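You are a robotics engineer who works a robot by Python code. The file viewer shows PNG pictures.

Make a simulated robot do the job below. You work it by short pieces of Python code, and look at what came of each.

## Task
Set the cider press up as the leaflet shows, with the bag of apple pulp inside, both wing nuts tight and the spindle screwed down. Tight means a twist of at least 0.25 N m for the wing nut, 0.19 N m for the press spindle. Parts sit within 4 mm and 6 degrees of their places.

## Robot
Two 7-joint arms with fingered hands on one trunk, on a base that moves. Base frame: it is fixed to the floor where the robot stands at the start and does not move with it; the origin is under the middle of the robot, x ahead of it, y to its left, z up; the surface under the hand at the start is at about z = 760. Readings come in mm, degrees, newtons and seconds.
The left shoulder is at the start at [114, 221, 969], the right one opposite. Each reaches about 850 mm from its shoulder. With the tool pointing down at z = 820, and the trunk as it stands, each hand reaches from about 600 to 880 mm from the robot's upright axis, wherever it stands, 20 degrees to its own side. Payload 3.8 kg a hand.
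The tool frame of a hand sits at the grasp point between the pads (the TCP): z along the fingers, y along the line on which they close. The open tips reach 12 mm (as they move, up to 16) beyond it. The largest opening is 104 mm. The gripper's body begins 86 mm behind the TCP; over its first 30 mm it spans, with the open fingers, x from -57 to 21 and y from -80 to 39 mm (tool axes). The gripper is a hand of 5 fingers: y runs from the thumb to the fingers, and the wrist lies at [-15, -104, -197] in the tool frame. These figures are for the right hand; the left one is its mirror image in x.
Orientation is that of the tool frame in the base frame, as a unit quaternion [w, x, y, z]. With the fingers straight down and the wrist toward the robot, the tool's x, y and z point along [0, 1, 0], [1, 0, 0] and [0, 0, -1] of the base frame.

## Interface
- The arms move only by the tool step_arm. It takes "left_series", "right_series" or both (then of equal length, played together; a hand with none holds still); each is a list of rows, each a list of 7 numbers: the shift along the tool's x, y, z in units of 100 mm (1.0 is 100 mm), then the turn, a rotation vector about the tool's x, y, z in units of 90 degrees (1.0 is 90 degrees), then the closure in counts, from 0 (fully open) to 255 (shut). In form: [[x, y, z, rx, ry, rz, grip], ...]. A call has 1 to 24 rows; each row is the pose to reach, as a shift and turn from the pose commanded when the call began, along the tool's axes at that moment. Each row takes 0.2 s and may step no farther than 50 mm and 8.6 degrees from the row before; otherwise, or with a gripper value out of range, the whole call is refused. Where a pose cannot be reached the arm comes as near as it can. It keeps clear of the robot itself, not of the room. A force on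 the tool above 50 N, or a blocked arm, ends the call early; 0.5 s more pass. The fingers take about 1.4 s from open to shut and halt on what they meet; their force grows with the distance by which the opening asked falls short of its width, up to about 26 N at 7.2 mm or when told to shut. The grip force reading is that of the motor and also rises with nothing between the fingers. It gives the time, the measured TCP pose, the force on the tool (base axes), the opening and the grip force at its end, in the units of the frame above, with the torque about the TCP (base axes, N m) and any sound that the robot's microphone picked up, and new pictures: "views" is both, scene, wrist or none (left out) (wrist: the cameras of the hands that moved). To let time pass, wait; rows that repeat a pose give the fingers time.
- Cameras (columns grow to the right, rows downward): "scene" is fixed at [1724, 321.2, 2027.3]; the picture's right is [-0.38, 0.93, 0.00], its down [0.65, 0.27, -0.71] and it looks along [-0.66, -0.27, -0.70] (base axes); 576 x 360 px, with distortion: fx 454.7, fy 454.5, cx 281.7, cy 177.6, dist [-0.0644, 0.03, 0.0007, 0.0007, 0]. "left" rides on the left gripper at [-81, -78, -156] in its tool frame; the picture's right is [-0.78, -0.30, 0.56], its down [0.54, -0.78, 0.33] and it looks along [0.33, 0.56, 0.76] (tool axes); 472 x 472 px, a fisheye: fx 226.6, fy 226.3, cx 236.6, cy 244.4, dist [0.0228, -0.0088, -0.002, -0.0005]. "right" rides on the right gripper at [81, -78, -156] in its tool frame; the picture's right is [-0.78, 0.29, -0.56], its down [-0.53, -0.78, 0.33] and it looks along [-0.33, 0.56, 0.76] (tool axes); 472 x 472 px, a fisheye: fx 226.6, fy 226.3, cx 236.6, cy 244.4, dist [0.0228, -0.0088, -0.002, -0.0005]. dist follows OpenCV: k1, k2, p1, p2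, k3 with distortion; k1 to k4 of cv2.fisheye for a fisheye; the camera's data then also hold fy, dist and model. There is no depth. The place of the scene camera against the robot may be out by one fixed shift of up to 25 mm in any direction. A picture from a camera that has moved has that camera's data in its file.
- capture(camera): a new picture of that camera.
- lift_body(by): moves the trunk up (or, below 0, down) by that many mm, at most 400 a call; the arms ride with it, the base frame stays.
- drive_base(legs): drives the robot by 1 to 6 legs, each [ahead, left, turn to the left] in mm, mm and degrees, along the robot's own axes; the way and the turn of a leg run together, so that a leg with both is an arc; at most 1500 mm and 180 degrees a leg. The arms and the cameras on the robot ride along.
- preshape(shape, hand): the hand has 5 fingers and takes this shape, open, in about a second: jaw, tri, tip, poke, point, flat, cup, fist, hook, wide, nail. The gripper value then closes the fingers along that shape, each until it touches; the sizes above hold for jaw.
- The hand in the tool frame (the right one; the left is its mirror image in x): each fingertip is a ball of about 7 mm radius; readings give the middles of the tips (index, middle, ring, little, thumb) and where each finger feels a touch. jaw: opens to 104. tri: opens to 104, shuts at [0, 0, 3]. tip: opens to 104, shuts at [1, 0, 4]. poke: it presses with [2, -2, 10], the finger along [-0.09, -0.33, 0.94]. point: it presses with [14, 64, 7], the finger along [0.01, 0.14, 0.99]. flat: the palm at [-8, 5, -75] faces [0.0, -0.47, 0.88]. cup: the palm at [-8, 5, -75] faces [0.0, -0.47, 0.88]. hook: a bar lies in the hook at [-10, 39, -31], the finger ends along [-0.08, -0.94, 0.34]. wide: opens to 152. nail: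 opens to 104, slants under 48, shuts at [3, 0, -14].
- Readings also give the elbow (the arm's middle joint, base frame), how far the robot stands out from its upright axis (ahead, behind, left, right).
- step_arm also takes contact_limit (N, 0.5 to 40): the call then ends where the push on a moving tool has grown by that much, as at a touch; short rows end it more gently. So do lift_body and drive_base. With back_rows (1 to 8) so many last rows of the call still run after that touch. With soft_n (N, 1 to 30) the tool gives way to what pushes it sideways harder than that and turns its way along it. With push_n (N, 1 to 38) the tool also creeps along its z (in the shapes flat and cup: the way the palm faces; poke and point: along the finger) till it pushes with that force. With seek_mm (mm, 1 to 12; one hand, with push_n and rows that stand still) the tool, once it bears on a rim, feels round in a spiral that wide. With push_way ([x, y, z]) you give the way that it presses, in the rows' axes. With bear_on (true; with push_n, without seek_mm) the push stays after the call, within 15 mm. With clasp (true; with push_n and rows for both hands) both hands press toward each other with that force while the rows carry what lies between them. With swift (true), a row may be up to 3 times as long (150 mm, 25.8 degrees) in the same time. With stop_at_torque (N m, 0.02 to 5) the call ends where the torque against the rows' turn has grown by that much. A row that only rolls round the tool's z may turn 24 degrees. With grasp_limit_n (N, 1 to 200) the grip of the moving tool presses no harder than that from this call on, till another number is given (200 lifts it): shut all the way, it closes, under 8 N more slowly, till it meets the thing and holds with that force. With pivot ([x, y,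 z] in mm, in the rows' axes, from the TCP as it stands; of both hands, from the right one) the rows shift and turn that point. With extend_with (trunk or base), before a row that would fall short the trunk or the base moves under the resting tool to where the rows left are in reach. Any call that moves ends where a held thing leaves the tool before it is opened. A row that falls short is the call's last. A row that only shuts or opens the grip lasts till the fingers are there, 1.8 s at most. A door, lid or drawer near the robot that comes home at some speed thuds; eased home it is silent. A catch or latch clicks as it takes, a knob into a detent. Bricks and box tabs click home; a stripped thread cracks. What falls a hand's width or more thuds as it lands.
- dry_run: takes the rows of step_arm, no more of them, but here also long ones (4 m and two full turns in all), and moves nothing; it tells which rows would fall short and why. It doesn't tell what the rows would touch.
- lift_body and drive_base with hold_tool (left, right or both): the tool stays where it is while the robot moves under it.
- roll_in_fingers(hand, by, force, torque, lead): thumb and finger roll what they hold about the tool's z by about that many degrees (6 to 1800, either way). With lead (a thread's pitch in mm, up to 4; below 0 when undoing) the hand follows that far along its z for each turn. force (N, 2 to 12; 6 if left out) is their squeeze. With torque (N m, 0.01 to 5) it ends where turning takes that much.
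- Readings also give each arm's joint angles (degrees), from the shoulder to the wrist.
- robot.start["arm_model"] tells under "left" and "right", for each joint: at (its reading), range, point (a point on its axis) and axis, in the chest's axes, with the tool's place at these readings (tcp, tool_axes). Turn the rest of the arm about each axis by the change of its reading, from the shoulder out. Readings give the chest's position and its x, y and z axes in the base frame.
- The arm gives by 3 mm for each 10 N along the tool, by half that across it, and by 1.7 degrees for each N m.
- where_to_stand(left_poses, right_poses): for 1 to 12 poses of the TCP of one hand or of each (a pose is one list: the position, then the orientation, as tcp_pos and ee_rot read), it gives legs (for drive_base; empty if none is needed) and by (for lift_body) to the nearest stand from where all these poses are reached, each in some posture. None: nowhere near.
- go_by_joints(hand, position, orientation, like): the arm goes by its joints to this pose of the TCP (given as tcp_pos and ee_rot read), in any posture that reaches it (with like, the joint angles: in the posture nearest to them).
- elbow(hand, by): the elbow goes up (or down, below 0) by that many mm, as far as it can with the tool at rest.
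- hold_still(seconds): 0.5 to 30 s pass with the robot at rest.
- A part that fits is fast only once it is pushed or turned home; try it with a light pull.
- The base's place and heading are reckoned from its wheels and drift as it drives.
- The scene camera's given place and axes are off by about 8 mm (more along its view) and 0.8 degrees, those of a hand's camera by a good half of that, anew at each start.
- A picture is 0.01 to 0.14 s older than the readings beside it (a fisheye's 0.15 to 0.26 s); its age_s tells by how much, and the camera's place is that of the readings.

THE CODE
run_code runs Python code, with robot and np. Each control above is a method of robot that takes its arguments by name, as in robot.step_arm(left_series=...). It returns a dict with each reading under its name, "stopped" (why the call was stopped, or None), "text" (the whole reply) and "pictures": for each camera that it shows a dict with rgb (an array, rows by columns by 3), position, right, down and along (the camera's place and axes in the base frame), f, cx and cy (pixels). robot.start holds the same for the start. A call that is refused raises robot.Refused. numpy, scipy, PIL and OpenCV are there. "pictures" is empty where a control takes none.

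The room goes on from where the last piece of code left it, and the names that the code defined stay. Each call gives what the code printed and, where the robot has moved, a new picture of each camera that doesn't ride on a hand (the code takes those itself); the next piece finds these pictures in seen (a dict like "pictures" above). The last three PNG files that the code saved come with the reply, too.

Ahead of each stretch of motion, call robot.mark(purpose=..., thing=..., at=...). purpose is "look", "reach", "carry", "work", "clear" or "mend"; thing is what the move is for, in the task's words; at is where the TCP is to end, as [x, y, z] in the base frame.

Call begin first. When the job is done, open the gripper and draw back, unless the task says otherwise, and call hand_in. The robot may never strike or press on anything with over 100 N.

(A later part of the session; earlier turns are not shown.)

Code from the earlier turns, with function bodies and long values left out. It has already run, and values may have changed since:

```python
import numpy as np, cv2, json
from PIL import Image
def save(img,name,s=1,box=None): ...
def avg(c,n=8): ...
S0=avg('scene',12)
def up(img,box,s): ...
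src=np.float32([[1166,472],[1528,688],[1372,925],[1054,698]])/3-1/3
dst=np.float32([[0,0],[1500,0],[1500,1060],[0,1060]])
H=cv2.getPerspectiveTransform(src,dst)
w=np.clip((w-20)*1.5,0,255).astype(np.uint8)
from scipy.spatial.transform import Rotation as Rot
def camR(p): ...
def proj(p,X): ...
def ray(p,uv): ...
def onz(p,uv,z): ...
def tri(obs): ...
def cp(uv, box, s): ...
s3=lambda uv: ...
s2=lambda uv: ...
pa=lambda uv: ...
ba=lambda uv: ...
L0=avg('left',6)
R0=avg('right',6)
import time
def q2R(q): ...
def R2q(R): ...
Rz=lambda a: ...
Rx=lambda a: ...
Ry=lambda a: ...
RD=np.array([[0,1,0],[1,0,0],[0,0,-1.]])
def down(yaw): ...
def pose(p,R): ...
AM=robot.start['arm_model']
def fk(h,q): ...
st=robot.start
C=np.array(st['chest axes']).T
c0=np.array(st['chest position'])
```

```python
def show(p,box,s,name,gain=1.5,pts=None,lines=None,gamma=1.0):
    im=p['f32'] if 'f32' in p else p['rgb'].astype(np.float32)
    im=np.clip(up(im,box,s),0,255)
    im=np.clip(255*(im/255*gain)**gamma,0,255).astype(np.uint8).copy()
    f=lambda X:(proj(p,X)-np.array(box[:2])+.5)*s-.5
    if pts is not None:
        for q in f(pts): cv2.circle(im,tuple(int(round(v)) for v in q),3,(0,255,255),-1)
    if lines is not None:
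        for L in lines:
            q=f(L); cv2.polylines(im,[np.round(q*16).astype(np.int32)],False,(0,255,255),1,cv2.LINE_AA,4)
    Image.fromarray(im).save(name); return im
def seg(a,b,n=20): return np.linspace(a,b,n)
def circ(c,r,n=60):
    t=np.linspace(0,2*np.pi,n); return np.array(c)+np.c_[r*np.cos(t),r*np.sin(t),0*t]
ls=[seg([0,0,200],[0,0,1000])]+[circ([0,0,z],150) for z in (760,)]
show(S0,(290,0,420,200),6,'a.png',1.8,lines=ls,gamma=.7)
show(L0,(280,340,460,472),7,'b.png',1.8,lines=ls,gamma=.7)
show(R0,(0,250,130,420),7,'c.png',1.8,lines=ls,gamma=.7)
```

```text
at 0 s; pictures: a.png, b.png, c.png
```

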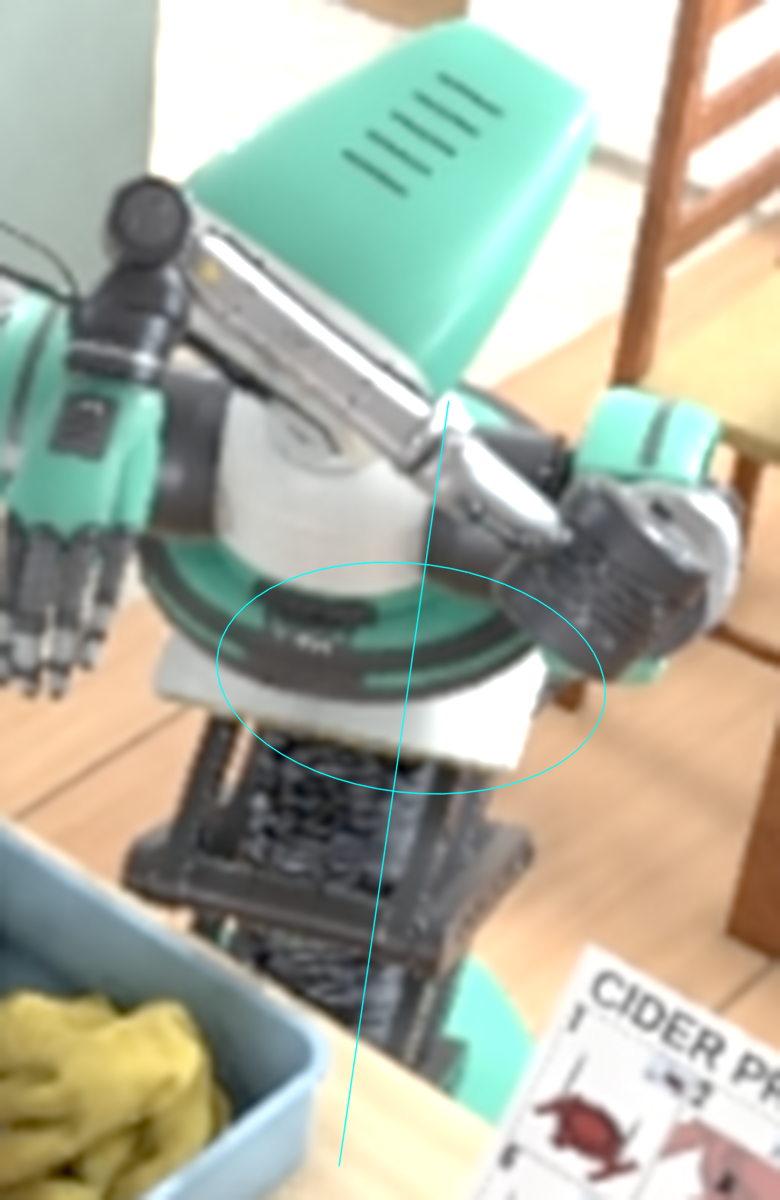

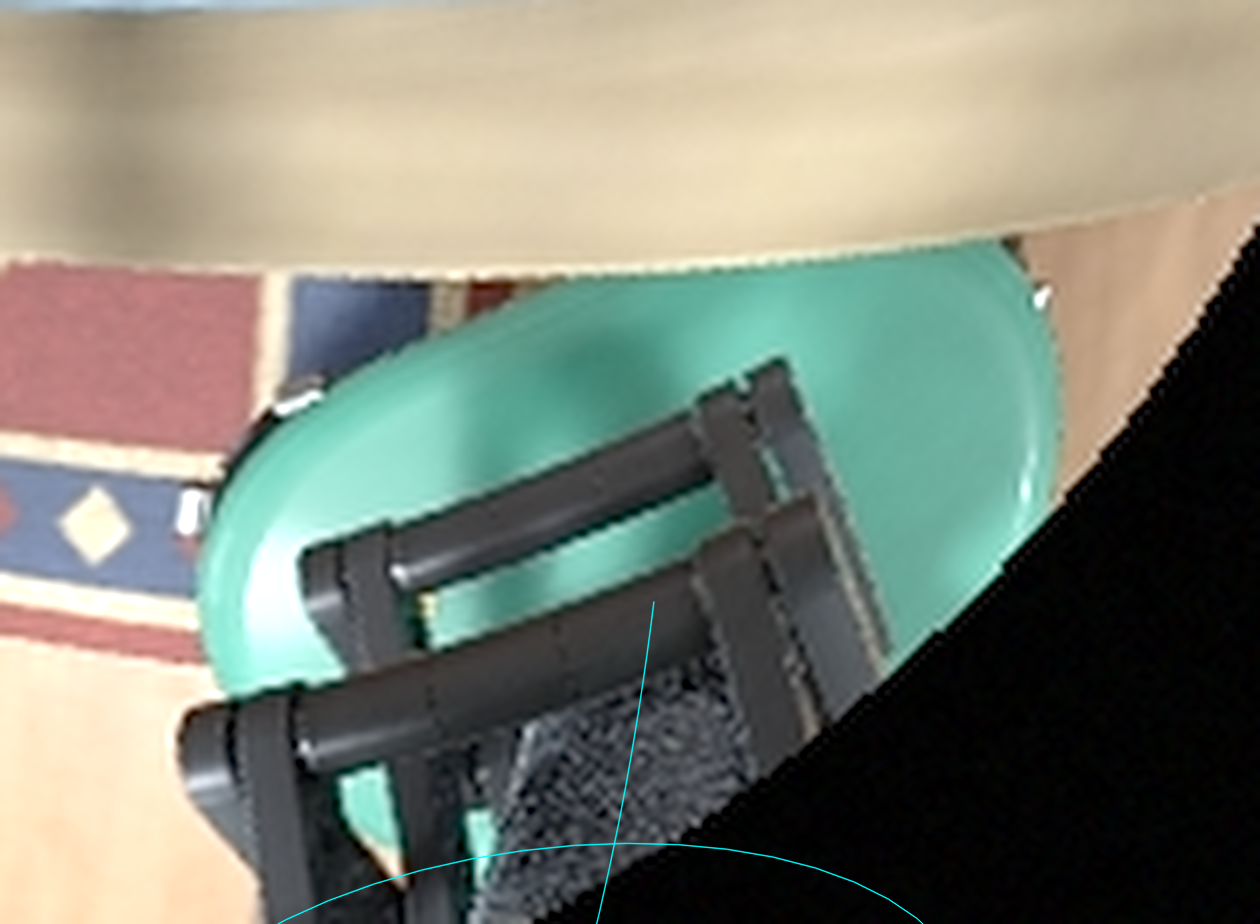

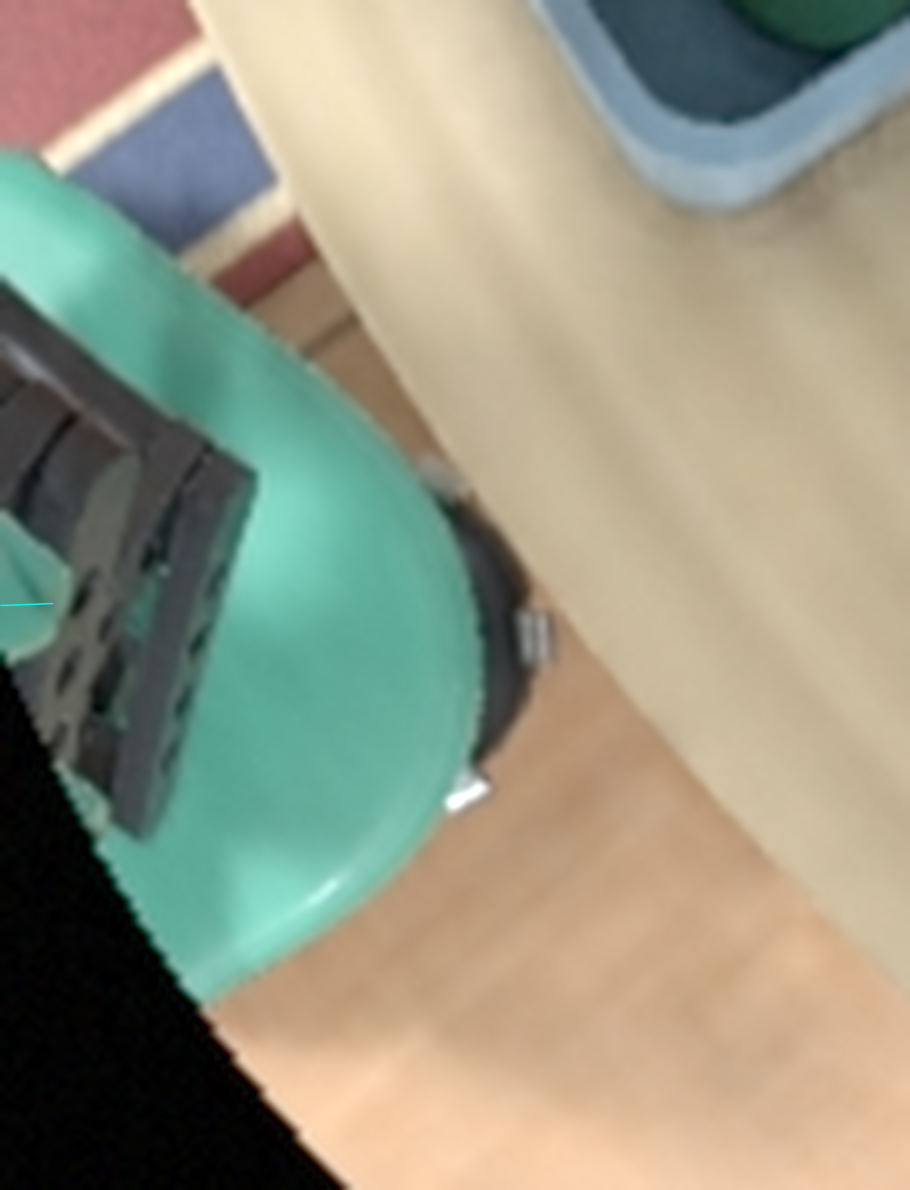

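```python
sa=lambda uv:cp(uv,(290,0),6); lb=lambda uv:cp(uv,(280,340),7); rc=lambda uv:cp(uv,(0,250),7)
print('upper bar L',tri([(S0,sa((435,965))),(L0,lb((185,715)))]))
print('upper bar R',tri([(S0,sa((127,870))),(L0,lb((812,500)))]))
print('lower bar R',tri([(R0,rc((255,475))),(L0,lb((782,358)))]))
for z in (740,760,800,840): print(z,'plate',onz(S0,sa((515,770)),z),onz(S0,sa((157,690)),z))
for z in (850,900,950): print(z,'ring',onz(S0,sa((340,698)),z))
# leaflet pose by rectangle constraint
b0=onz(S0,s3((1054,698)),762);b1=onz(S0,s3((1372,925)),762); e=(b1-b0)/np.linalg.norm(b1-b0)
for uv,b in (((1166,472),b0),((1528,688),b1)):
    d=ray(S0,s3(uv))[0]; t=((b-S0['position'])@e)/(d@e); print('leaflet top',S0['position']+t*d)
show(L0,(110,300,220,390),8,'a.png',1.5)
show(S0,(20,130,220,340),6,'b.png',1.8,gamma=.8)
```

```text
upper bar L (array([200.03,  93.7 , 659.63]), array([8.48, 8.48]))
upper bar R (array([ 201.79, -147.48,  672.18]), array([9.27, 9.27]))
lower bar R (array([ 172.78, -132.87,  390.66]), array([1.39, 1.39]))
740 plate [ 63.03 101.88 740.  ] [  71.7  -181.68  740.  ]
760 plate [ 88.84 105.29 760.  ] [  97.37 -173.87  760.  ]
800 plate [140.45 112.1  800.  ] [ 148.72 -158.24  800.  ]
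840 plate [192.06 118.92 840.  ] [ 200.06 -142.62  840.  ]
850 ring [172.09 -14.92 850.  ]
900 ring [238.    -0.65 900.  ]
950 ring [303.91  13.63 950.  ]
leaflet top [ 564.51  226.91 1024.62]
leaflet top [ 711.3   623.1  1001.26]
at 0 s; pictures: a.png, b.png
```

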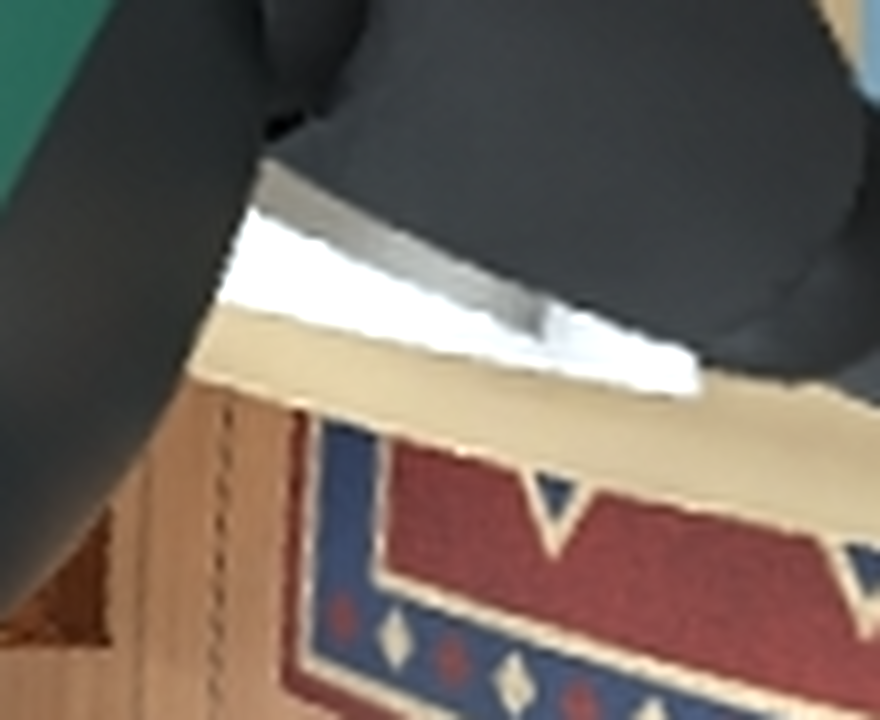

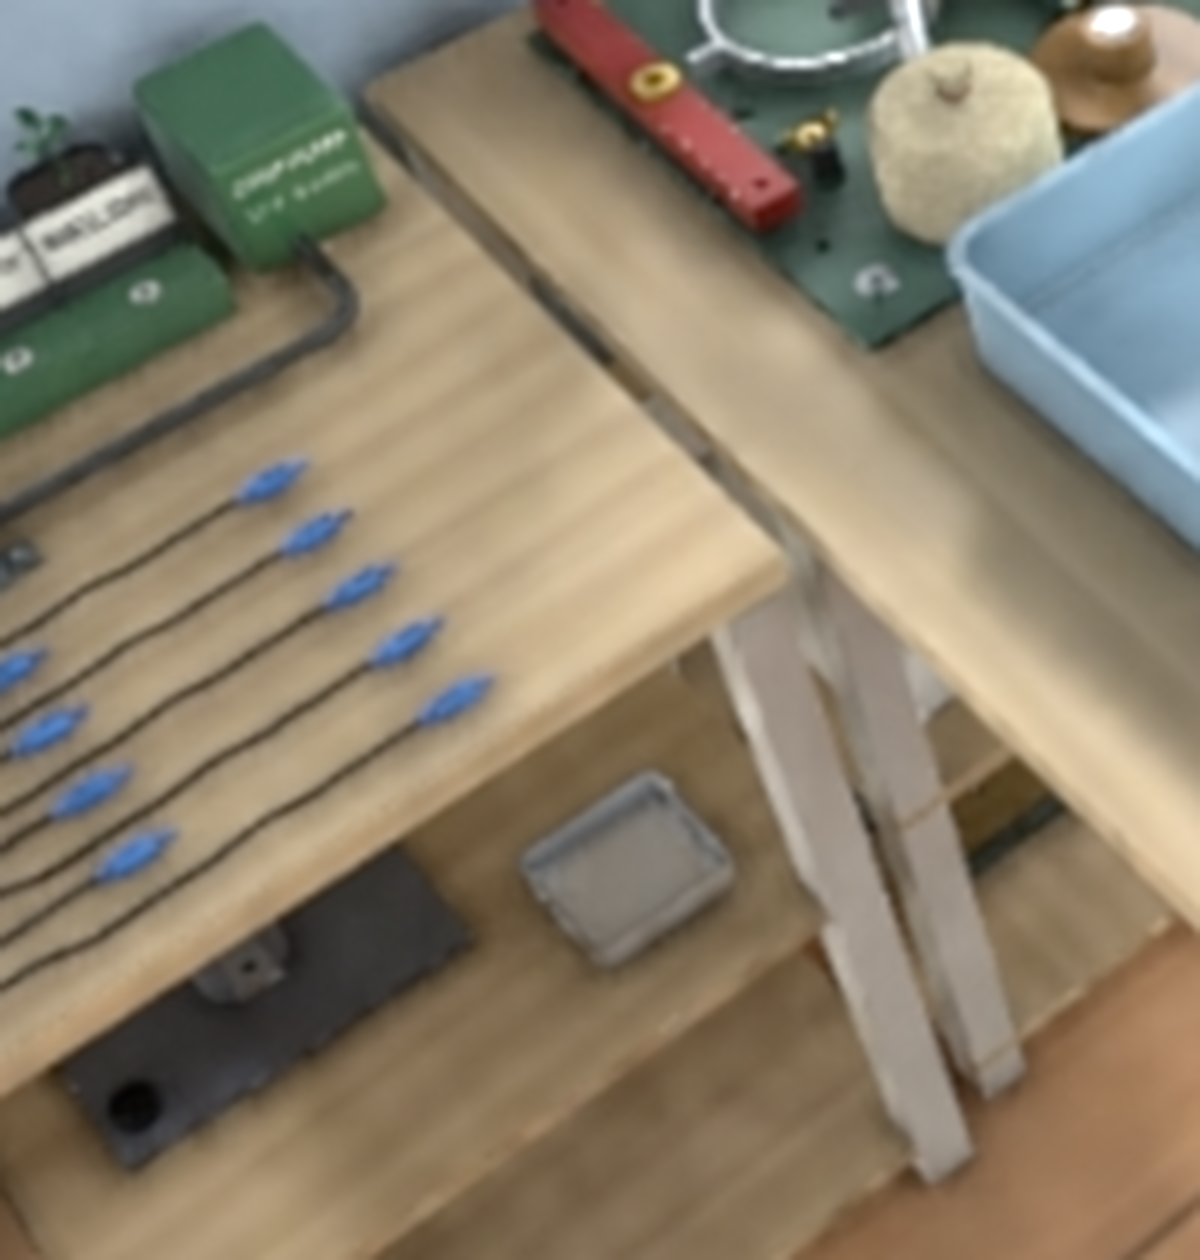

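```python
TA=-23.1
U=Rz(TA)
uv=lambda X:np.array(X)@U      # base -> table coords
xy=lambda T:np.array(T)@U.T    # table -> base coords
for nm,px,z in [('dining leg',(1255,470),0),('dining corner',(1290,165),750),('chair leg',(1310,420),0),('chair leg2',(1160,350),0),('island',(765,270),0),('wall bottom/table',(437,333),760),('wall top',(352,0),None),('wall left',(243,430),760),('dining leg far',(1597,425),0)]:
    if z is not None: print(nm,uv(onz(S0,s3(px),z)))
r1=ray(S0,s3((437,333)))[0]@U; r2=ray(S0,s3((352,0)))[0]@U; o=uv(S0['position'])
for v in (-700,-720,-750,-800,-900): print(v,o+r1*(v-o[1])/r1[1],o+r2*(v-o[1])/r2[1])
robot.mark(purpose='reach',thing='bung',at=[640,-650,960])
r=robot.lift_body(by=200,hold_tool='both'); print(r['text'])
```

```text
dining leg [-769.81   12.92    0.  ]
dining corner [-718.6   -58.82  750.  ]
chair leg [-1010.75     6.42     0.  ]
chair leg2 [-979.26 -398.47    0.  ]
island [ -522.03 -1336.87     0.  ]
wall bottom/table [ 701.32 -706.19  760.  ]
wall left [1031.69 -705.84  760.  ]
dining leg far [-1483.86   493.08     0.  ]
-700 [ 704.11 -700.    764.67] [ 706.43 -700.   1298.22]
-720 [ 695.08 -720.    749.57] [ 697.42 -720.   1289.5 ]
-750 [ 681.52 -750.    726.91] [ 683.9  -750.   1276.41]
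-800 [ 658.92 -800.    689.15] [ 661.37 -800.   1254.61]
-900 [ 613.72 -900.    613.63] [ 616.31 -900.   1211.  ]
time_s: 3.6
left_tcp_pos: [486.5, -90.7, 1091.4]
left_ee_rot: [-0.001, 0.707, 0.708, 0.002]
left_force: [1.0, -0.2, 0.0]
left_ft_torque: [-0.01, -0.02, 0.01]
left_opening: 103.6
left_grip_force: 0.1
left_shape: jaw
left_fingertips: [[-6.1, 57.2, 3.4], [11.3, 58.9, 3.7], [28.0, 59.4, 0.2], [43.0, 57.4, -19.0], [0.2, -59.1, 2.4]]
left_joint angles: [102.1, 13.4, -83.0, 95.7, 61.2, -91.9, 80.3]
left_elbow: [326.0, 259.7, 1236.4]
right_tcp_pos: [344.1, -426.6, 1090.1]
right_ee_rot: [-0.001, 0.707, 0.707, 0.003]
right_force: [0.2, -0.3, 0.0]
right_ft_torque: [-0.02, 0.0, -0.01]
right_opening: 104.0
right_grip_force: 0.1
right_shape: jaw
right_fingertips: [[6.0, 57.9, 3.2], [-11.4, 59.7, 4.1], [-26.9, 59.0, 0.0], [-43.2, 57.4, -18.7], [0.0, -59.2, 1.7]]
right_joint angles: [69.3, 121.3, -53.1, 131.8, 98.2, -56.5, 18.0]
right_elbow: [-76.6, -483.3, 1270.1]
trunk travel left (down, up): [-275.0, 181.0]
robot x, y, heading: [-2.6, -0.0, 0.2]
stands out: [563.0, 318.0, 301.0, 569.0]
chest position: [-13.7, -17.2, 1201.8]
chest axes: [[0.9966, 0.0012, -0.0829], [0.0, 0.9999, 0.0139], [0.0829, -0.0138, 0.9965]]
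at 4 s; pictures: scene
```

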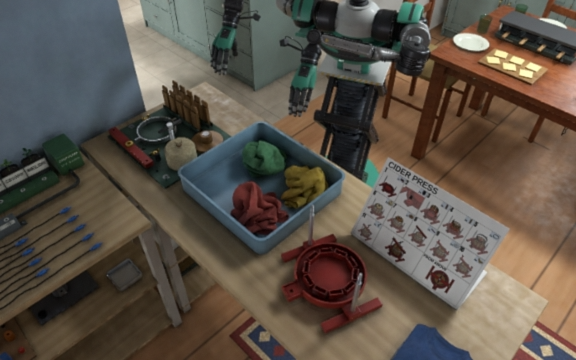

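```python
st=r
def chest_rel(st):
    x,y,hd=st['robot x, y, heading']; B=Rz(hd)
    return B.T@(np.array(st['chest position'])-[x,y,0]), B.T@np.array(st['chest axes']).T
CH=chest_rel(st)
MOD={h:(np.array([np.array(a)/np.linalg.norm(a) for a in AM[h]['axis']]),np.array(AM[h]['point']),np.array(AM[h]['at']),np.array(AM[h]['tcp']),np.array(AM[h]['tool_axes']).T,np.array(AM[h]['range'])) for h in AM}
def rod(a,t):
    K=np.array([[0,-a[2],a[1]],[a[2],0,-a[0]],[-a[1],a[0],0]]); return np.eye(3)+np.sin(t)*K+(1-np.cos(t))*K@K
def fkj(h,q):
    A,Pn,at,tcp,TR,rg=MOD[h]; R=np.eye(3);t=np.zeros(3);pts=np.zeros((7,3));ax=np.zeros((7,3))
    for i in range(7):
        pts[i]=R@Pn[i]+t; ax[i]=R@A[i]
        Ri=rod(A[i],np.radians(q[i]-at[i])); t=t+R@(Pn[i]-Ri@Pn[i]); R=R@Ri
    p=R@tcp+t
    J=np.vstack([np.cross(ax,p-pts).T,200*ax.T])
    return p,R@TR,pts,J
def ik(h,p,R,q0,it=60,mg=4):
    rg=MOD[h][5]; q=np.clip(np.array(q0,float),rg[:,0]+mg,rg[:,1]-mg)
    for k in range(it):
        pp,RR,pts,J=fkj(h,q)
        e=np.r_[p-pp,200*Rot.from_matrix(R@RR.T).as_rotvec()]
        n=np.linalg.norm(e)
        if n<0.3: break
        if n>120: e=e*120/n
        free=np.ones(7,bool)
        for _ in range(3):
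            Jf=J*free; dq=np.degrees(Jf.T@np.linalg.solve(Jf@Jf.T+100*np.eye(6),e))
            bad=((q+dq<rg[:,0]+mg)|(q+dq>rg[:,1]-mg))&free
            if not bad.any(): break
            q[bad]=np.clip((q+dq)[bad],rg[bad,0]+mg,rg[bad,1]-mg); free&=~bad
        q=np.clip(q+dq*free,rg[:,0]+mg,rg[:,1]-mg)
    return q,n,pts
def chest_world(stand,ch=None):
    ch=ch or CH; B=Rz(stand[2]); return np.array([stand[0],stand[1],0])+B@ch[0],B@ch[1]
rng=np.random.default_rng(0)
def solve(h,stand,p,R,n=12,ch=None):
    c,Cm=chest_world(stand,ch); pl=Cm.T@(np.array(p)-c); Rl=Cm.T@R; out=[]
    rg=MOD[h][5]
    for k in range(n):
        q0=rg[:,0]+(rg[:,1]-rg[:,0])*(0.15+0.7*rng.random(7))
        q,e,pts=ik(h,pl,Rl,q0,40)
        if e<0.5: out.append((q,pts@Cm.T+c,np.min(np.minimum(q-rg[:,0],rg[:,1]-q))))
    return out
# all in table coords here (headings and yaws relative to table normal)
t0=time.time()
for stand in [(40,330,45),(40,400,75)]:
    print('press stand',stand)
    for yaw in range(-180,180,30):
        o=solve('right',stand,[766,498,930],down(yaw),8)
        if o:
            b=max(o,key=lambda a:a[2]); print(yaw,len(o),b[0].round(),b[1][3].round())
for stand in [(40,-330,45),(40,-400,75),(40,-500,45)]:
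    print('mat stand',stand)
    for yaw in range(-180,180,30):
        o=solve('right',stand,[630,-540,880],down(yaw),8)
        if o:
            b=max(o,key=lambda a:a[2]); print(yaw,len(o),b[0].round(),b[1][3].round())
print(time.time()-t0)
```

```text
press stand (40, 330, 45)
-60 5 [  93.   19. -109.   26.   73.  -94.  113.] [ 474.  348. 1178.]
-30 6 [ 77.  38. -69.  61.  36. -94.  93.] [ 504.  252. 1130.]
0 6 [  95.   51. -102.   75.   56.  -68.   80.] [ 517.  194. 1191.]
30 8 [ 44.  25.  -3.  77.  17. -79.  10.] [ 444.  240. 1009.]
60 7 [ 85.  58. -87.  68.  92. -46.  -8.] [ 513.  153. 1168.]
90 6 [ 71.  44. -50.  45. -88.  71. 124.] [ 507.  211. 1123.]
press stand (40, 400, 75)
-150 3 [  99.   45.  128.   28. -142. -109.  157.] [ 533.  498. 1194.]
-120 7 [  84.   25.   90.   50. -112. -105.  115.] [ 477.  573. 1148.]
-90 8 [ 99.  14. 107.  71.  42.  73. -87.] [ 432.  617. 1210.]
-60 8 [ 57.   6.  68.  89. -78. -88.  50.] [ 386.  585. 1031.]
-30 6 [ 31.  14.  55. 102. -39. -96.  31.] [393. 482. 956.]
0 6 [  78.  116.  -91.  107. -127.   61.  -98.] [ 507.  210. 1227.]
30 7 [-36.  46.  61. 105.  49. -71.  20.] [ 456.  207. 1051.]
60 7 [122.  29. 111.  94. 105.  67.  64.] [ 485.  543. 1299.]
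90 8 [ 49. 113. -80.  78. -23.  48. 100.] [ 521.  246. 1265.]
120 6 [ 22. 104. -57.  58. -16.  73.  72.] [ 546.  301. 1247.]
150 7 [-48. 103.   6.  37. -17.  96.  47.] [ 559.  370. 1216.]
mat stand (40, -330, 45)
-180 4 [-40. 128. -23.  75. -17.  80.   3.] [ 490. -536. 1298.]
-150 3 [ 44.  88. -57.  83. -84. 108.   9.] [ 452. -648. 1181.]
-120 5 [111.   1. 125.  95.  29.  56. -75.] [ 446. -283. 1260.]
-90 7 [   4.  105.  -30.  109. -103.   88.  -26.] [ 444. -649. 1261.]
-60 7 [ 19.  -6.  50. 120. -43. -96.  37.] [ 282. -399.  918.]
-30 7 [-22.  25.  43. 127.   9. -93.  51.] [ 254. -632.  960.]
0 8 [ -8.   9.  56. 126.  19. -87.   0.] [ 238. -547.  917.]
30 7 [ 35. 126. -81. 118.  68.  -2.  38.] [ 352. -695. 1327.]
60 8 [ 71. 121. -99. 105. 134. -32. -62.] [ 326. -735. 1246.]
90 7 [-27.  46.  54.  92. -90.  92. 106.] [ 321. -685. 1031.]
120 6 [ 17. 107. -56.  81. -22.  69.  55.] [ 427. -666. 1264.]
150 8 [-28. 118. -27.  74. -13.  78.  26.] [ 474. -590. 1287.]
mat stand (40, -400, 75)
-180 5 [122.  49. 110.  86.  38.  80. -38.] [ 539. -338. 1265.]
-150 5 [106.  36. 112.  94.  43.  72. -66.] [ 510. -265. 1230.]
-120 4 [  71.   15.  102.  106. -102.  -80.   74.] [ 433. -213. 1081.]
-90 6 [136.  31. 116. 118. -13.  20. -69.] [ 484. -291. 1342.]
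-60 8 [ 15.  -3.  85. 129. -37. -96.  33.] [ 293. -377.  910.]
-30 5 [ 159.   39.  100.  133.   -6.  -29. -145.] [ 491. -385. 1383.]
0 6 [ 47.  10. 114. 131. -11. -94. -61.] [ 390. -271.  981.]
30 5 [128.  49.  98. 122. 119.  76.  41.] [ 536. -351. 1286.]
60 7 [-36.   6.  92. 110.  75. -89. -53.] [ 276. -624.  983.]
90 4 [   3.  124. -107.   97.   55.   65.   21.] [ 513. -496. 1340.]
120 8 [126.  59. 101.  88.  67.  92.  -4.] [ 551. -387. 1257.]
150 4 [  46.  125. -106.   84.  -19.   75.   25.] [ 487. -588. 1302.]
mat stand (40, -500, 45)
-180 8 [ 85.  70. -97.  72. -62.  99.  45.] [ 498. -734. 1172.]
-150 5 [ 107.   61. -128.   75.  -62.   99.   21.] [ 510. -697. 1212.]
-120 7 [ 113.   59. -136.   84.  -74.   98.    2.] [ 511. -687. 1230.]
-90 8 [  88.   69. -101.   97.   75. -109.  164.] [ 501. -728. 1176.]
-60 4 [ 109.   73. -126.  111. -117.   97.  -35.] [ 493. -751. 1207.]
-30 8 [ 39.  84. -53. 121.  41. -91. 116.] [ 457. -809. 1165.]
0 7 [ -2.  15.  24. 126.   1. -91.  27.] [ 278. -703.  918.]
30 7 [ -3.  15.  34. 124.  25. -86.  -5.] [ 278. -712.  921.]
60 7 [-13.  37.  33. 114.  59. -77. -24.] [ 323. -802.  978.]
90 7 [  5. 107. -35. 102. -31.  34. 102.] [ 441. -820. 1267.]
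120 7 [ -2.  78.  -2.  88. 116. -75. -85.] [ 440. -823. 1135.]
150 6 [ 35.  72. -33.  77. -70.  96.  72.] [ 468. -777. 1118.]
6.874093770980835
at 4 s; pictures: none, as the robot has not moved
```

```python
import pickle
LOG=[]; FR=[]; SID=[0]
def upd(r):
    global st
    st=r; LOG.append({k:v for k,v in r.items() if k!='pictures'}); return r
def tcp(h='right'): return np.array(st[h+'_tcp_pos']),q2R(st[h+'_ee_rot'])
def yaw_of(R): return np.degrees(np.arctan2(R[1,1],R[0,1]))
def brief(r=None,h='right'):
    r=r or st; p=np.array(r[h+'_tcp_pos']);R=q2R(r[h+'_ee_rot'])
    print('t',r['time_s'],'stop',r['stopped'],'| uv',uv(p).round(1),'yaw',round(yaw_of(R)-TA,1),'zaxis',uv(R[:,2]).round(3),'F',r[h+'_force'],'T',r[h+'_ft_torque'],'open',r[h+'_opening'],'gf',r[h+'_grip_force'])
    print('   q',r[h+'_joint angles'],'elbow',uv(r[h+'_elbow']).round(),'base',r['robot x, y, heading'],'chestz',r['chest position'][2])
    known=('time_s','left_','right_','trunk travel','robot x','stands out','chest ')
    for l in r['text'].split('\n'):
        if not l.startswith(known) or 'touch' in l: print('   >>',l)
def snap(c='right',n=4,tag=''):
    q=avg(c,n); q['cam']=c; q['sid']=SID[0]; q['tag']=tag
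    if c!='scene': q['tp'],q['tR']=tcp(c)
    FR.append(q); q['i']=len(FR)-1; return q
def legto(x,y,hd):
    x0,y0,h0=st['robot x, y, heading']; t=hd-h0
    d=Rz(h0+t/2).T@np.array([x-x0,y-y0,0]); a=np.radians(t/2); k=a/np.sin(a) if abs(a)>1e-6 else 1
    return [float(d[0]*k),float(d[1]*k),float(t)]
# pictures from the start stand
for c,f in (('right',R0),('left',L0)):
    f['cam']=c;f['sid']=0;f['tag']='start';f['tp']=np.array(robot.start[c+'_tcp_pos']);f['tR']=q2R(robot.start[c+'_ee_rot']);FR.append(f);f['i']=len(FR)-1
tgt=xy([30,-330,0]); leg=legto(tgt[0],tgt[1],TA+70); print(leg,tgt)
robot.mark(purpose='reach',thing='bung',at=[640,-650,960])
upd(robot.drive_base(legs=[leg])); SID[0]+=1; brief(); print(uv(st['robot x, y, heading'][:2]+[0]),st['stands out'])
f=snap(); show(f,(0,0,472,472),2.5,'a.png',1.5)
```

```text
[-223.11527601670056, -256.4228581982775, 46.699999999999996] [-101.88 -315.31    0.  ]
t 6.8 stop None | uv [ 548.9 -146.  1089.8] yaw 70.6 zaxis [-0. -0. -1.] F [0.8, -0.2, 0.0] T [-0.03, 0.02, 0.0] open 104.0 gf 0.1
   q [70.9, 123.6, -55.8, 130.8, 100.6, -55.1, 13.8] elbow [ 457. -572. 1269.] base [-99.5, -317.5, 47.3] chestz 1200.1
[  33.04 -331.08    0.  ] [565.0, 380.0, 362.0, 544.0]
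at 7 s; pictures: scene, a.png
```

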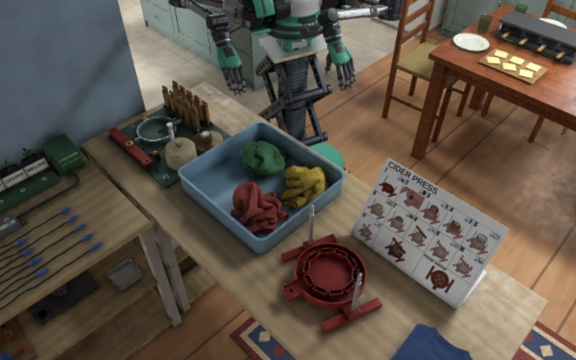

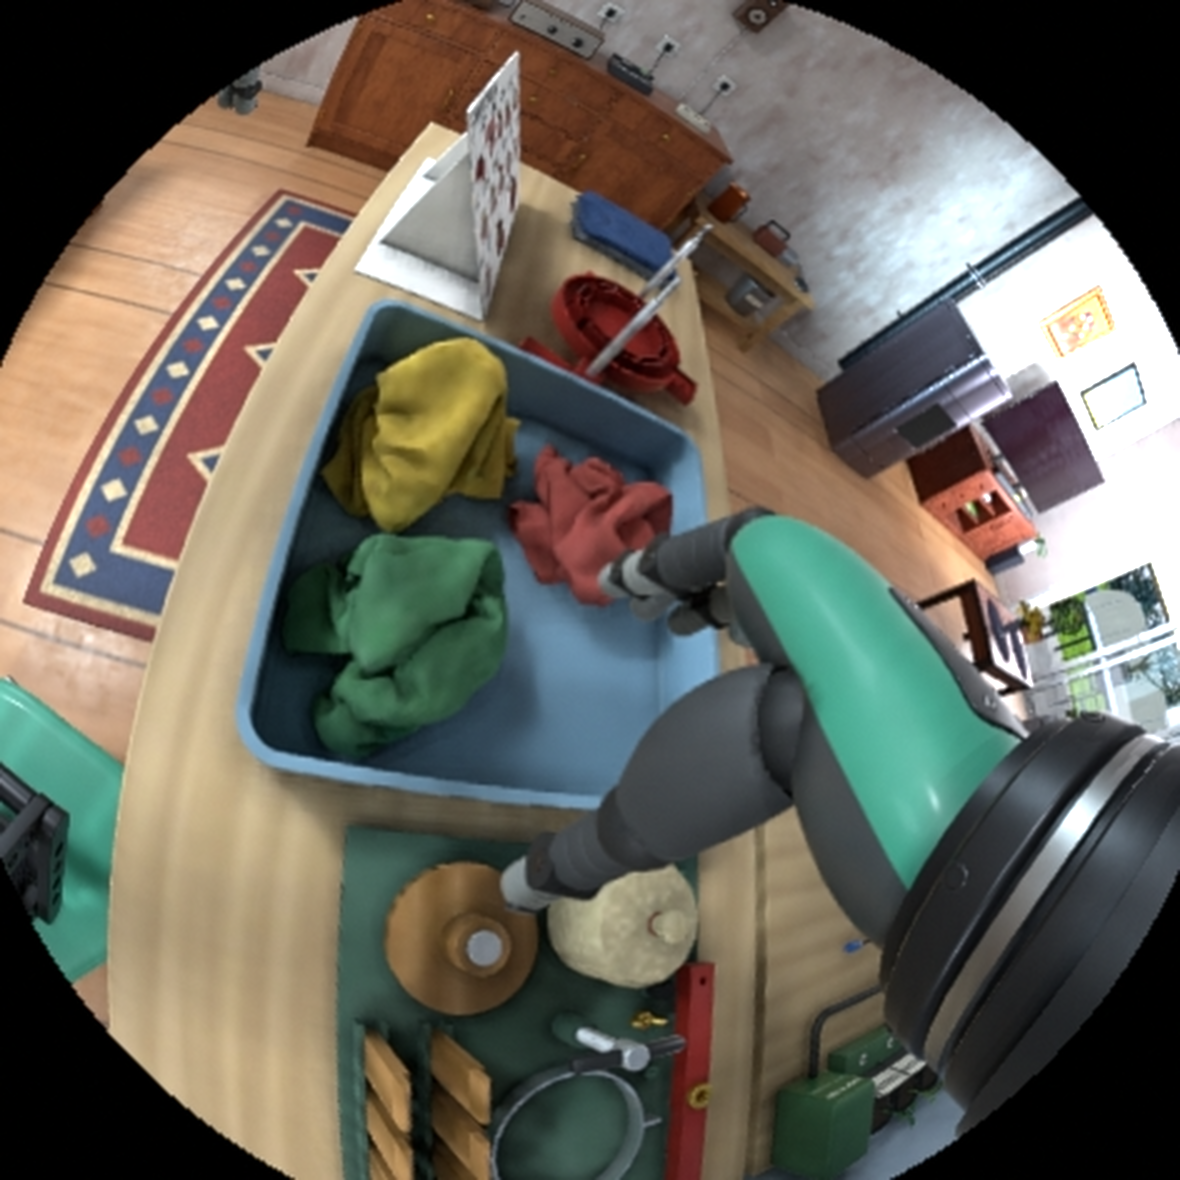

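```python
from scipy.spatial.transform import Slerp
GR={'right':0,'left':0}
def curve(p0,R0_,way,blend=60):
    # dense polyline through way points with rounded corners; returns positions, rotations
    Ps=[np.array(p0,float)]+[np.array(w[0],float) for w in way]; Rs=[R0_]+[w[1] for w in way]
    n=len(Ps); L=[max(np.linalg.norm(Ps[i+1]-Ps[i]),np.degrees(Rot.from_matrix(Rs[i].T@Rs[i+1]).magnitude())*5.6,1e-3) for i in range(n-1)]
    s=np.r_[0,np.cumsum(L)]; sl=Slerp(s,Rot.from_matrix(np.array(Rs)))
    t=np.linspace(0,s[-1],600); Pd=np.array([np.interp(t,s,np.array(Ps)[:,k]) for k in range(3)]).T
    for i in range(1,n-1):
        b=min(way[i-1][2] if len(way[i-1])>2 else blend,L[i-1]/2,L[i]/2)
        if b<=0: continue
        m=(t>s[i]-b)&(t<s[i]+b); a=((t[m]-s[i]+b)/(2*b))[:,None]
        A=Ps[i]+(Ps[i-1]-Ps[i])*b/L[i-1]; B=Ps[i]+(Ps[i+1]-Ps[i])*b/L[i]
        Pd[m]=(1-a)**2*A+2*a*(1-a)*Ps[i]+a*a*B
    return t,Pd,sl
def plan(way,h='right',grip=None,v=42,start=None,nmin=2,blend=60,g0=None):
    p0,R0_=start or tcp(h); t,Pd,sl=curve(p0,R0_,way,blend)
    n=max(nmin,int(np.ceil(t[-1]/v+1.0)))
    w=np.ones(n)
    if n>=3: w[0]=w[-1]=0.5
    s=np.minimum(np.cumsum(w)/w.sum()*t[-1],t[-1])
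    P_=np.array([np.interp(s,t,Pd[:,k]) for k in range(3)]).T; R_=sl(s).as_matrix()
    g0=GR[h] if g0 is None else g0; g1=g0 if grip is None else grip
    G=np.round(g0+(g1-g0)*np.minimum(1,np.arange(1,n+1)/max(1,n-1)))
    return (p0,R0_),list(zip(P_,R_,G))
def torows(start,seq):
    p0,R0_=start
    return [[*map(float,R0_.T@(p-p0)/100),*map(float,Rot.from_matrix(R0_.T@R).as_rotvec(degrees=True)/90),int(g)] for p,R,g in seq]
def go(way,h='right',grip=None,v=42,dry=False,nmin=2,blend=60,quiet=False,**kw):
    start,seq=plan(way,h,grip,v,nmin=nmin,blend=blend)
    if dry:
        s2_=seq if len(seq)<=24 else seq[1::2]+[seq[-1]]
        r=robot.dry_run(**{h+'_series':torows(start,s2_)}); print(len(seq),'rows:',r['text']); return r
    k=int(np.ceil(len(seq)/24)); m=int(np.ceil(len(seq)/k))
    for i in range(0,len(seq),m):
        part=seq[i:i+m]
        r=upd(robot.step_arm(**{h+'_series':torows(start,part)},**kw)); GR[h]=int(part[-1][2]); start=part[-1][:2]
        if r['stopped']: break
    if not quiet: brief(r,h)
    return r
def W(u,v,z,yaw,b=None): 
    return (xy([u,v,z]),down(yaw+TA))+(() if b is None else (b,))
go([W(660,-320,1040,30),W(820,-360,980,0),W(840,-350,790,0)],dry=True)
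go([W(660,-320,1040,30)])
f=snap(); show(f,(0,0,472,472),2.5,'a.png',1.6,gamma=.85)
```

```text
16 rows: every row is in reach
right fingertips at the last pose, as now bent (base frame): [[692.0, -669.0, 788.0], [687.0, -685.0, 787.0], [680.0, -701.0, 791.0], [672.0, -714.0, 810.0], [582.0, -629.0, 789.0]]
t 8.7 stop None | uv [ 660.6 -319.4 1041.1] yaw 30.0 zaxis [ 0.01  0.   -1.  ] F [-0.4, -1.0, -0.5] T [0.0, 0.03, 0.03] open 104.0 gf 0.1
   q [74.1, 146.3, -76.2, 128.3, 85.8, -47.2, 32.1] elbow [ 359. -627. 1286.] base [-99.5, -317.4, 47.3] chestz 1200.7
   >> right joints allow a turn about the tool's z of: [140.0, -190.0]
at 9 s; pictures: scene, a.png
```

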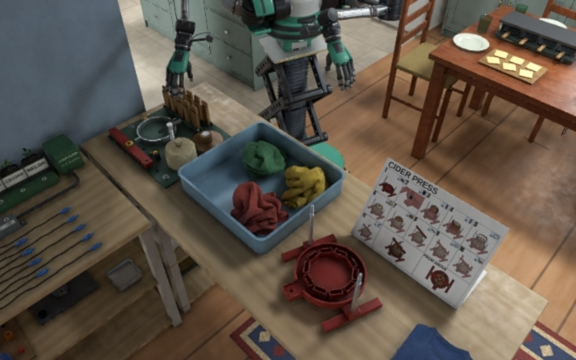

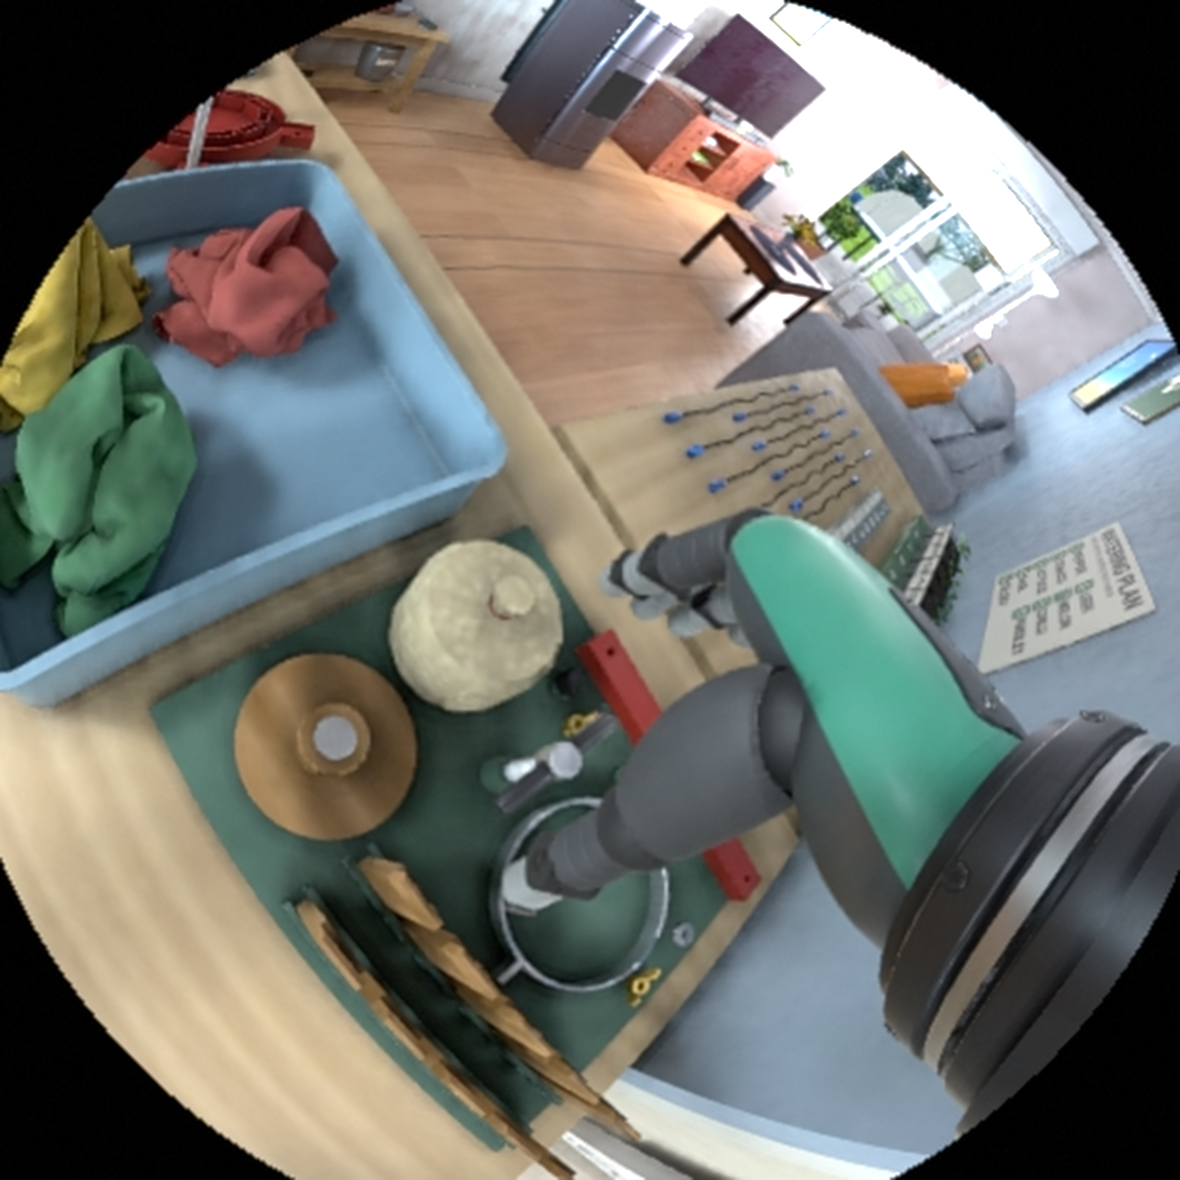

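```python
s25=lambda q:cp(q,(0,0),2.5)
F2,F3=FR[2],FR[3]
def T(*obs):
    X,e=tri(list(obs)); return uv(X).round(1),e.round(1)
print('plate',T((R0,s2((422,545))),(F2,s25((485,948))),(F3,s25((335,737)))))
print('spindle',T((R0,s2((548,542))),(F2,s25((636,1056))),(F3,s25((566,761)))))
print('knot',T((F2,s25((672,925))),(F3,s25((513,594)))))
print('beam hole',T((F2,s25((703,981))),(F3,s25((611,651)))))
print('nut',T((F2,s25((646,1021))),(F3,s25((576,723)))))
print('mat corner',T((R0,s2((289,548))),(F2,s25((346,826))),(F3,s25((152,711)))))
print('bung',uv(onz(F3,s25((570,682)),785)))
show(F3,(150,200,310,400),6,'a.png',2.2,gamma=.75)
```

```text
plate (array([ 634.2, -271.9,  817.9]), array([0.5, 0.7, 0.4]))
spindle (array([ 749.7, -368.2,  862.4]), array([2.4, 1.8, 1.4]))
knot (array([ 776.1, -252.3,  875.7]), array([0.2, 0.2]))
beam hole (array([ 892.2, -332.9,  795.3]), array([0., 0.]))
nut (array([ 821.4, -366.9,  788.3]), array([0.1, 0.1]))
mat corner (array([ 531.4, -184.5,  752.1]), array([0.8, 0.8, 0.6]))
bung [ 841.39 -335.16  785.  ]
at 9 s; pictures: a.png
```

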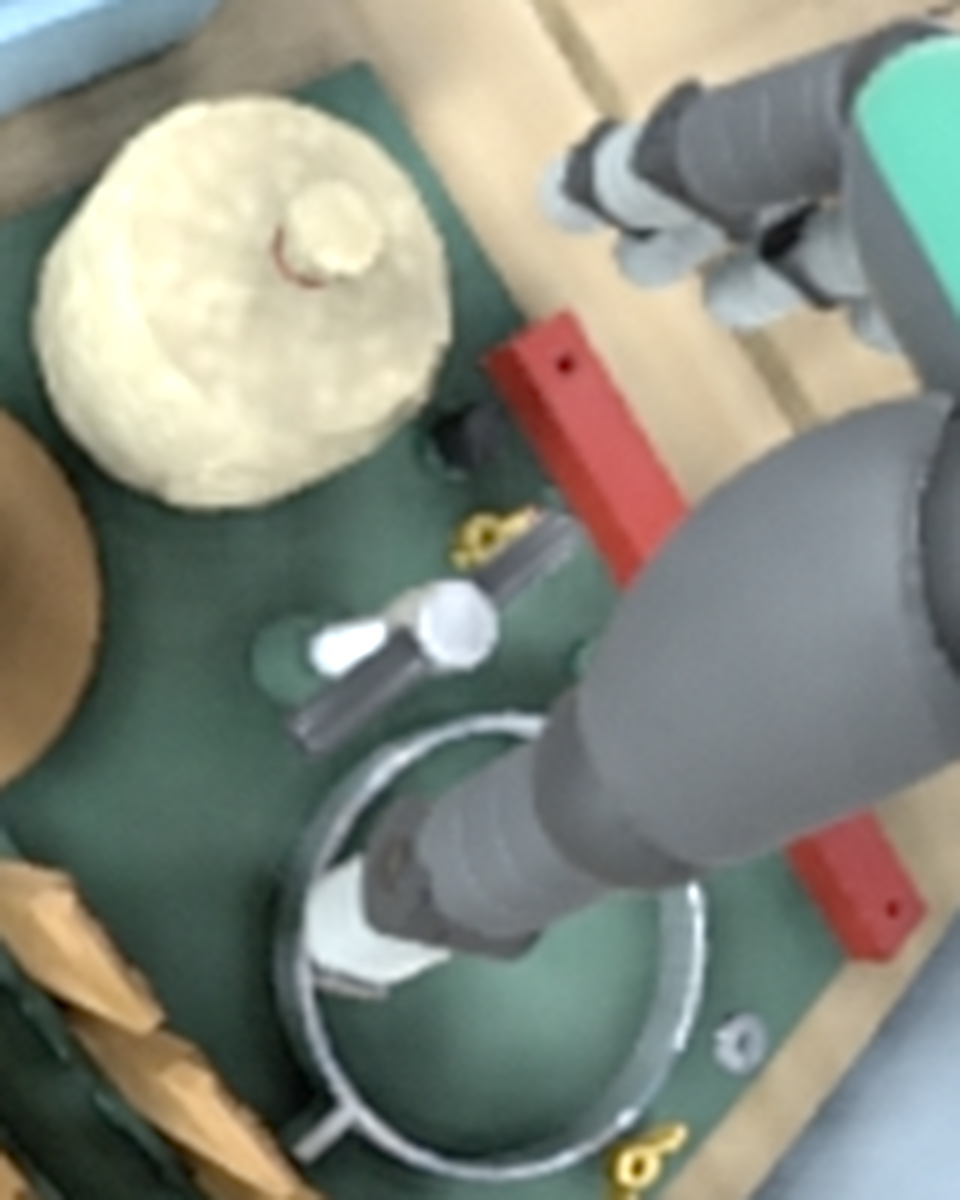

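```python
upd(robot.preshape(shape='tip',hand='right')); print(st['right_fingertips'],st['right_opening'])
go([W(838,-335,935,0)],grip=140); print(st['right_fingertips'])
f=snap(); show(f,(0,0,472,472),2.5,'a.png',1.6,gamma=.85); show(f,(150,200,310,400),6,'b.png',2.2,gamma=.75)
```

```text
[[0.1, 58.0, 2.9], [-8.8, -3.0, -42.6], [-24.7, -6.7, -52.3], [-35.4, -8.5, -55.6], [0.0, -59.2, 1.7]] 99.0
t 11.3 stop None | uv [ 838.3 -334.8  932.5] yaw 0.1 zaxis [-0. -0. -1.] F [-0.2, -1.1, 0.0] T [-0.03, 0.02, 0.03] open 44.4 gf 0.1
   q [67.6, 114.2, -86.1, 89.1, 67.2, -46.0, 62.8] elbow [ 490. -542. 1243.] base [-99.5, -317.4, 47.3] chestz 1201.6
   >> right joints allow a turn about the tool's z of: [100.0, -90.0]
[[0.3, 26.4, 4.1], [-8.6, -3.9, -47.6], [-25.0, -7.3, -56.0], [-37.4, -7.1, -61.6], [-0.2, -30.2, 3.3]]
at 11 s; pictures: scene, a.png, b.png
```

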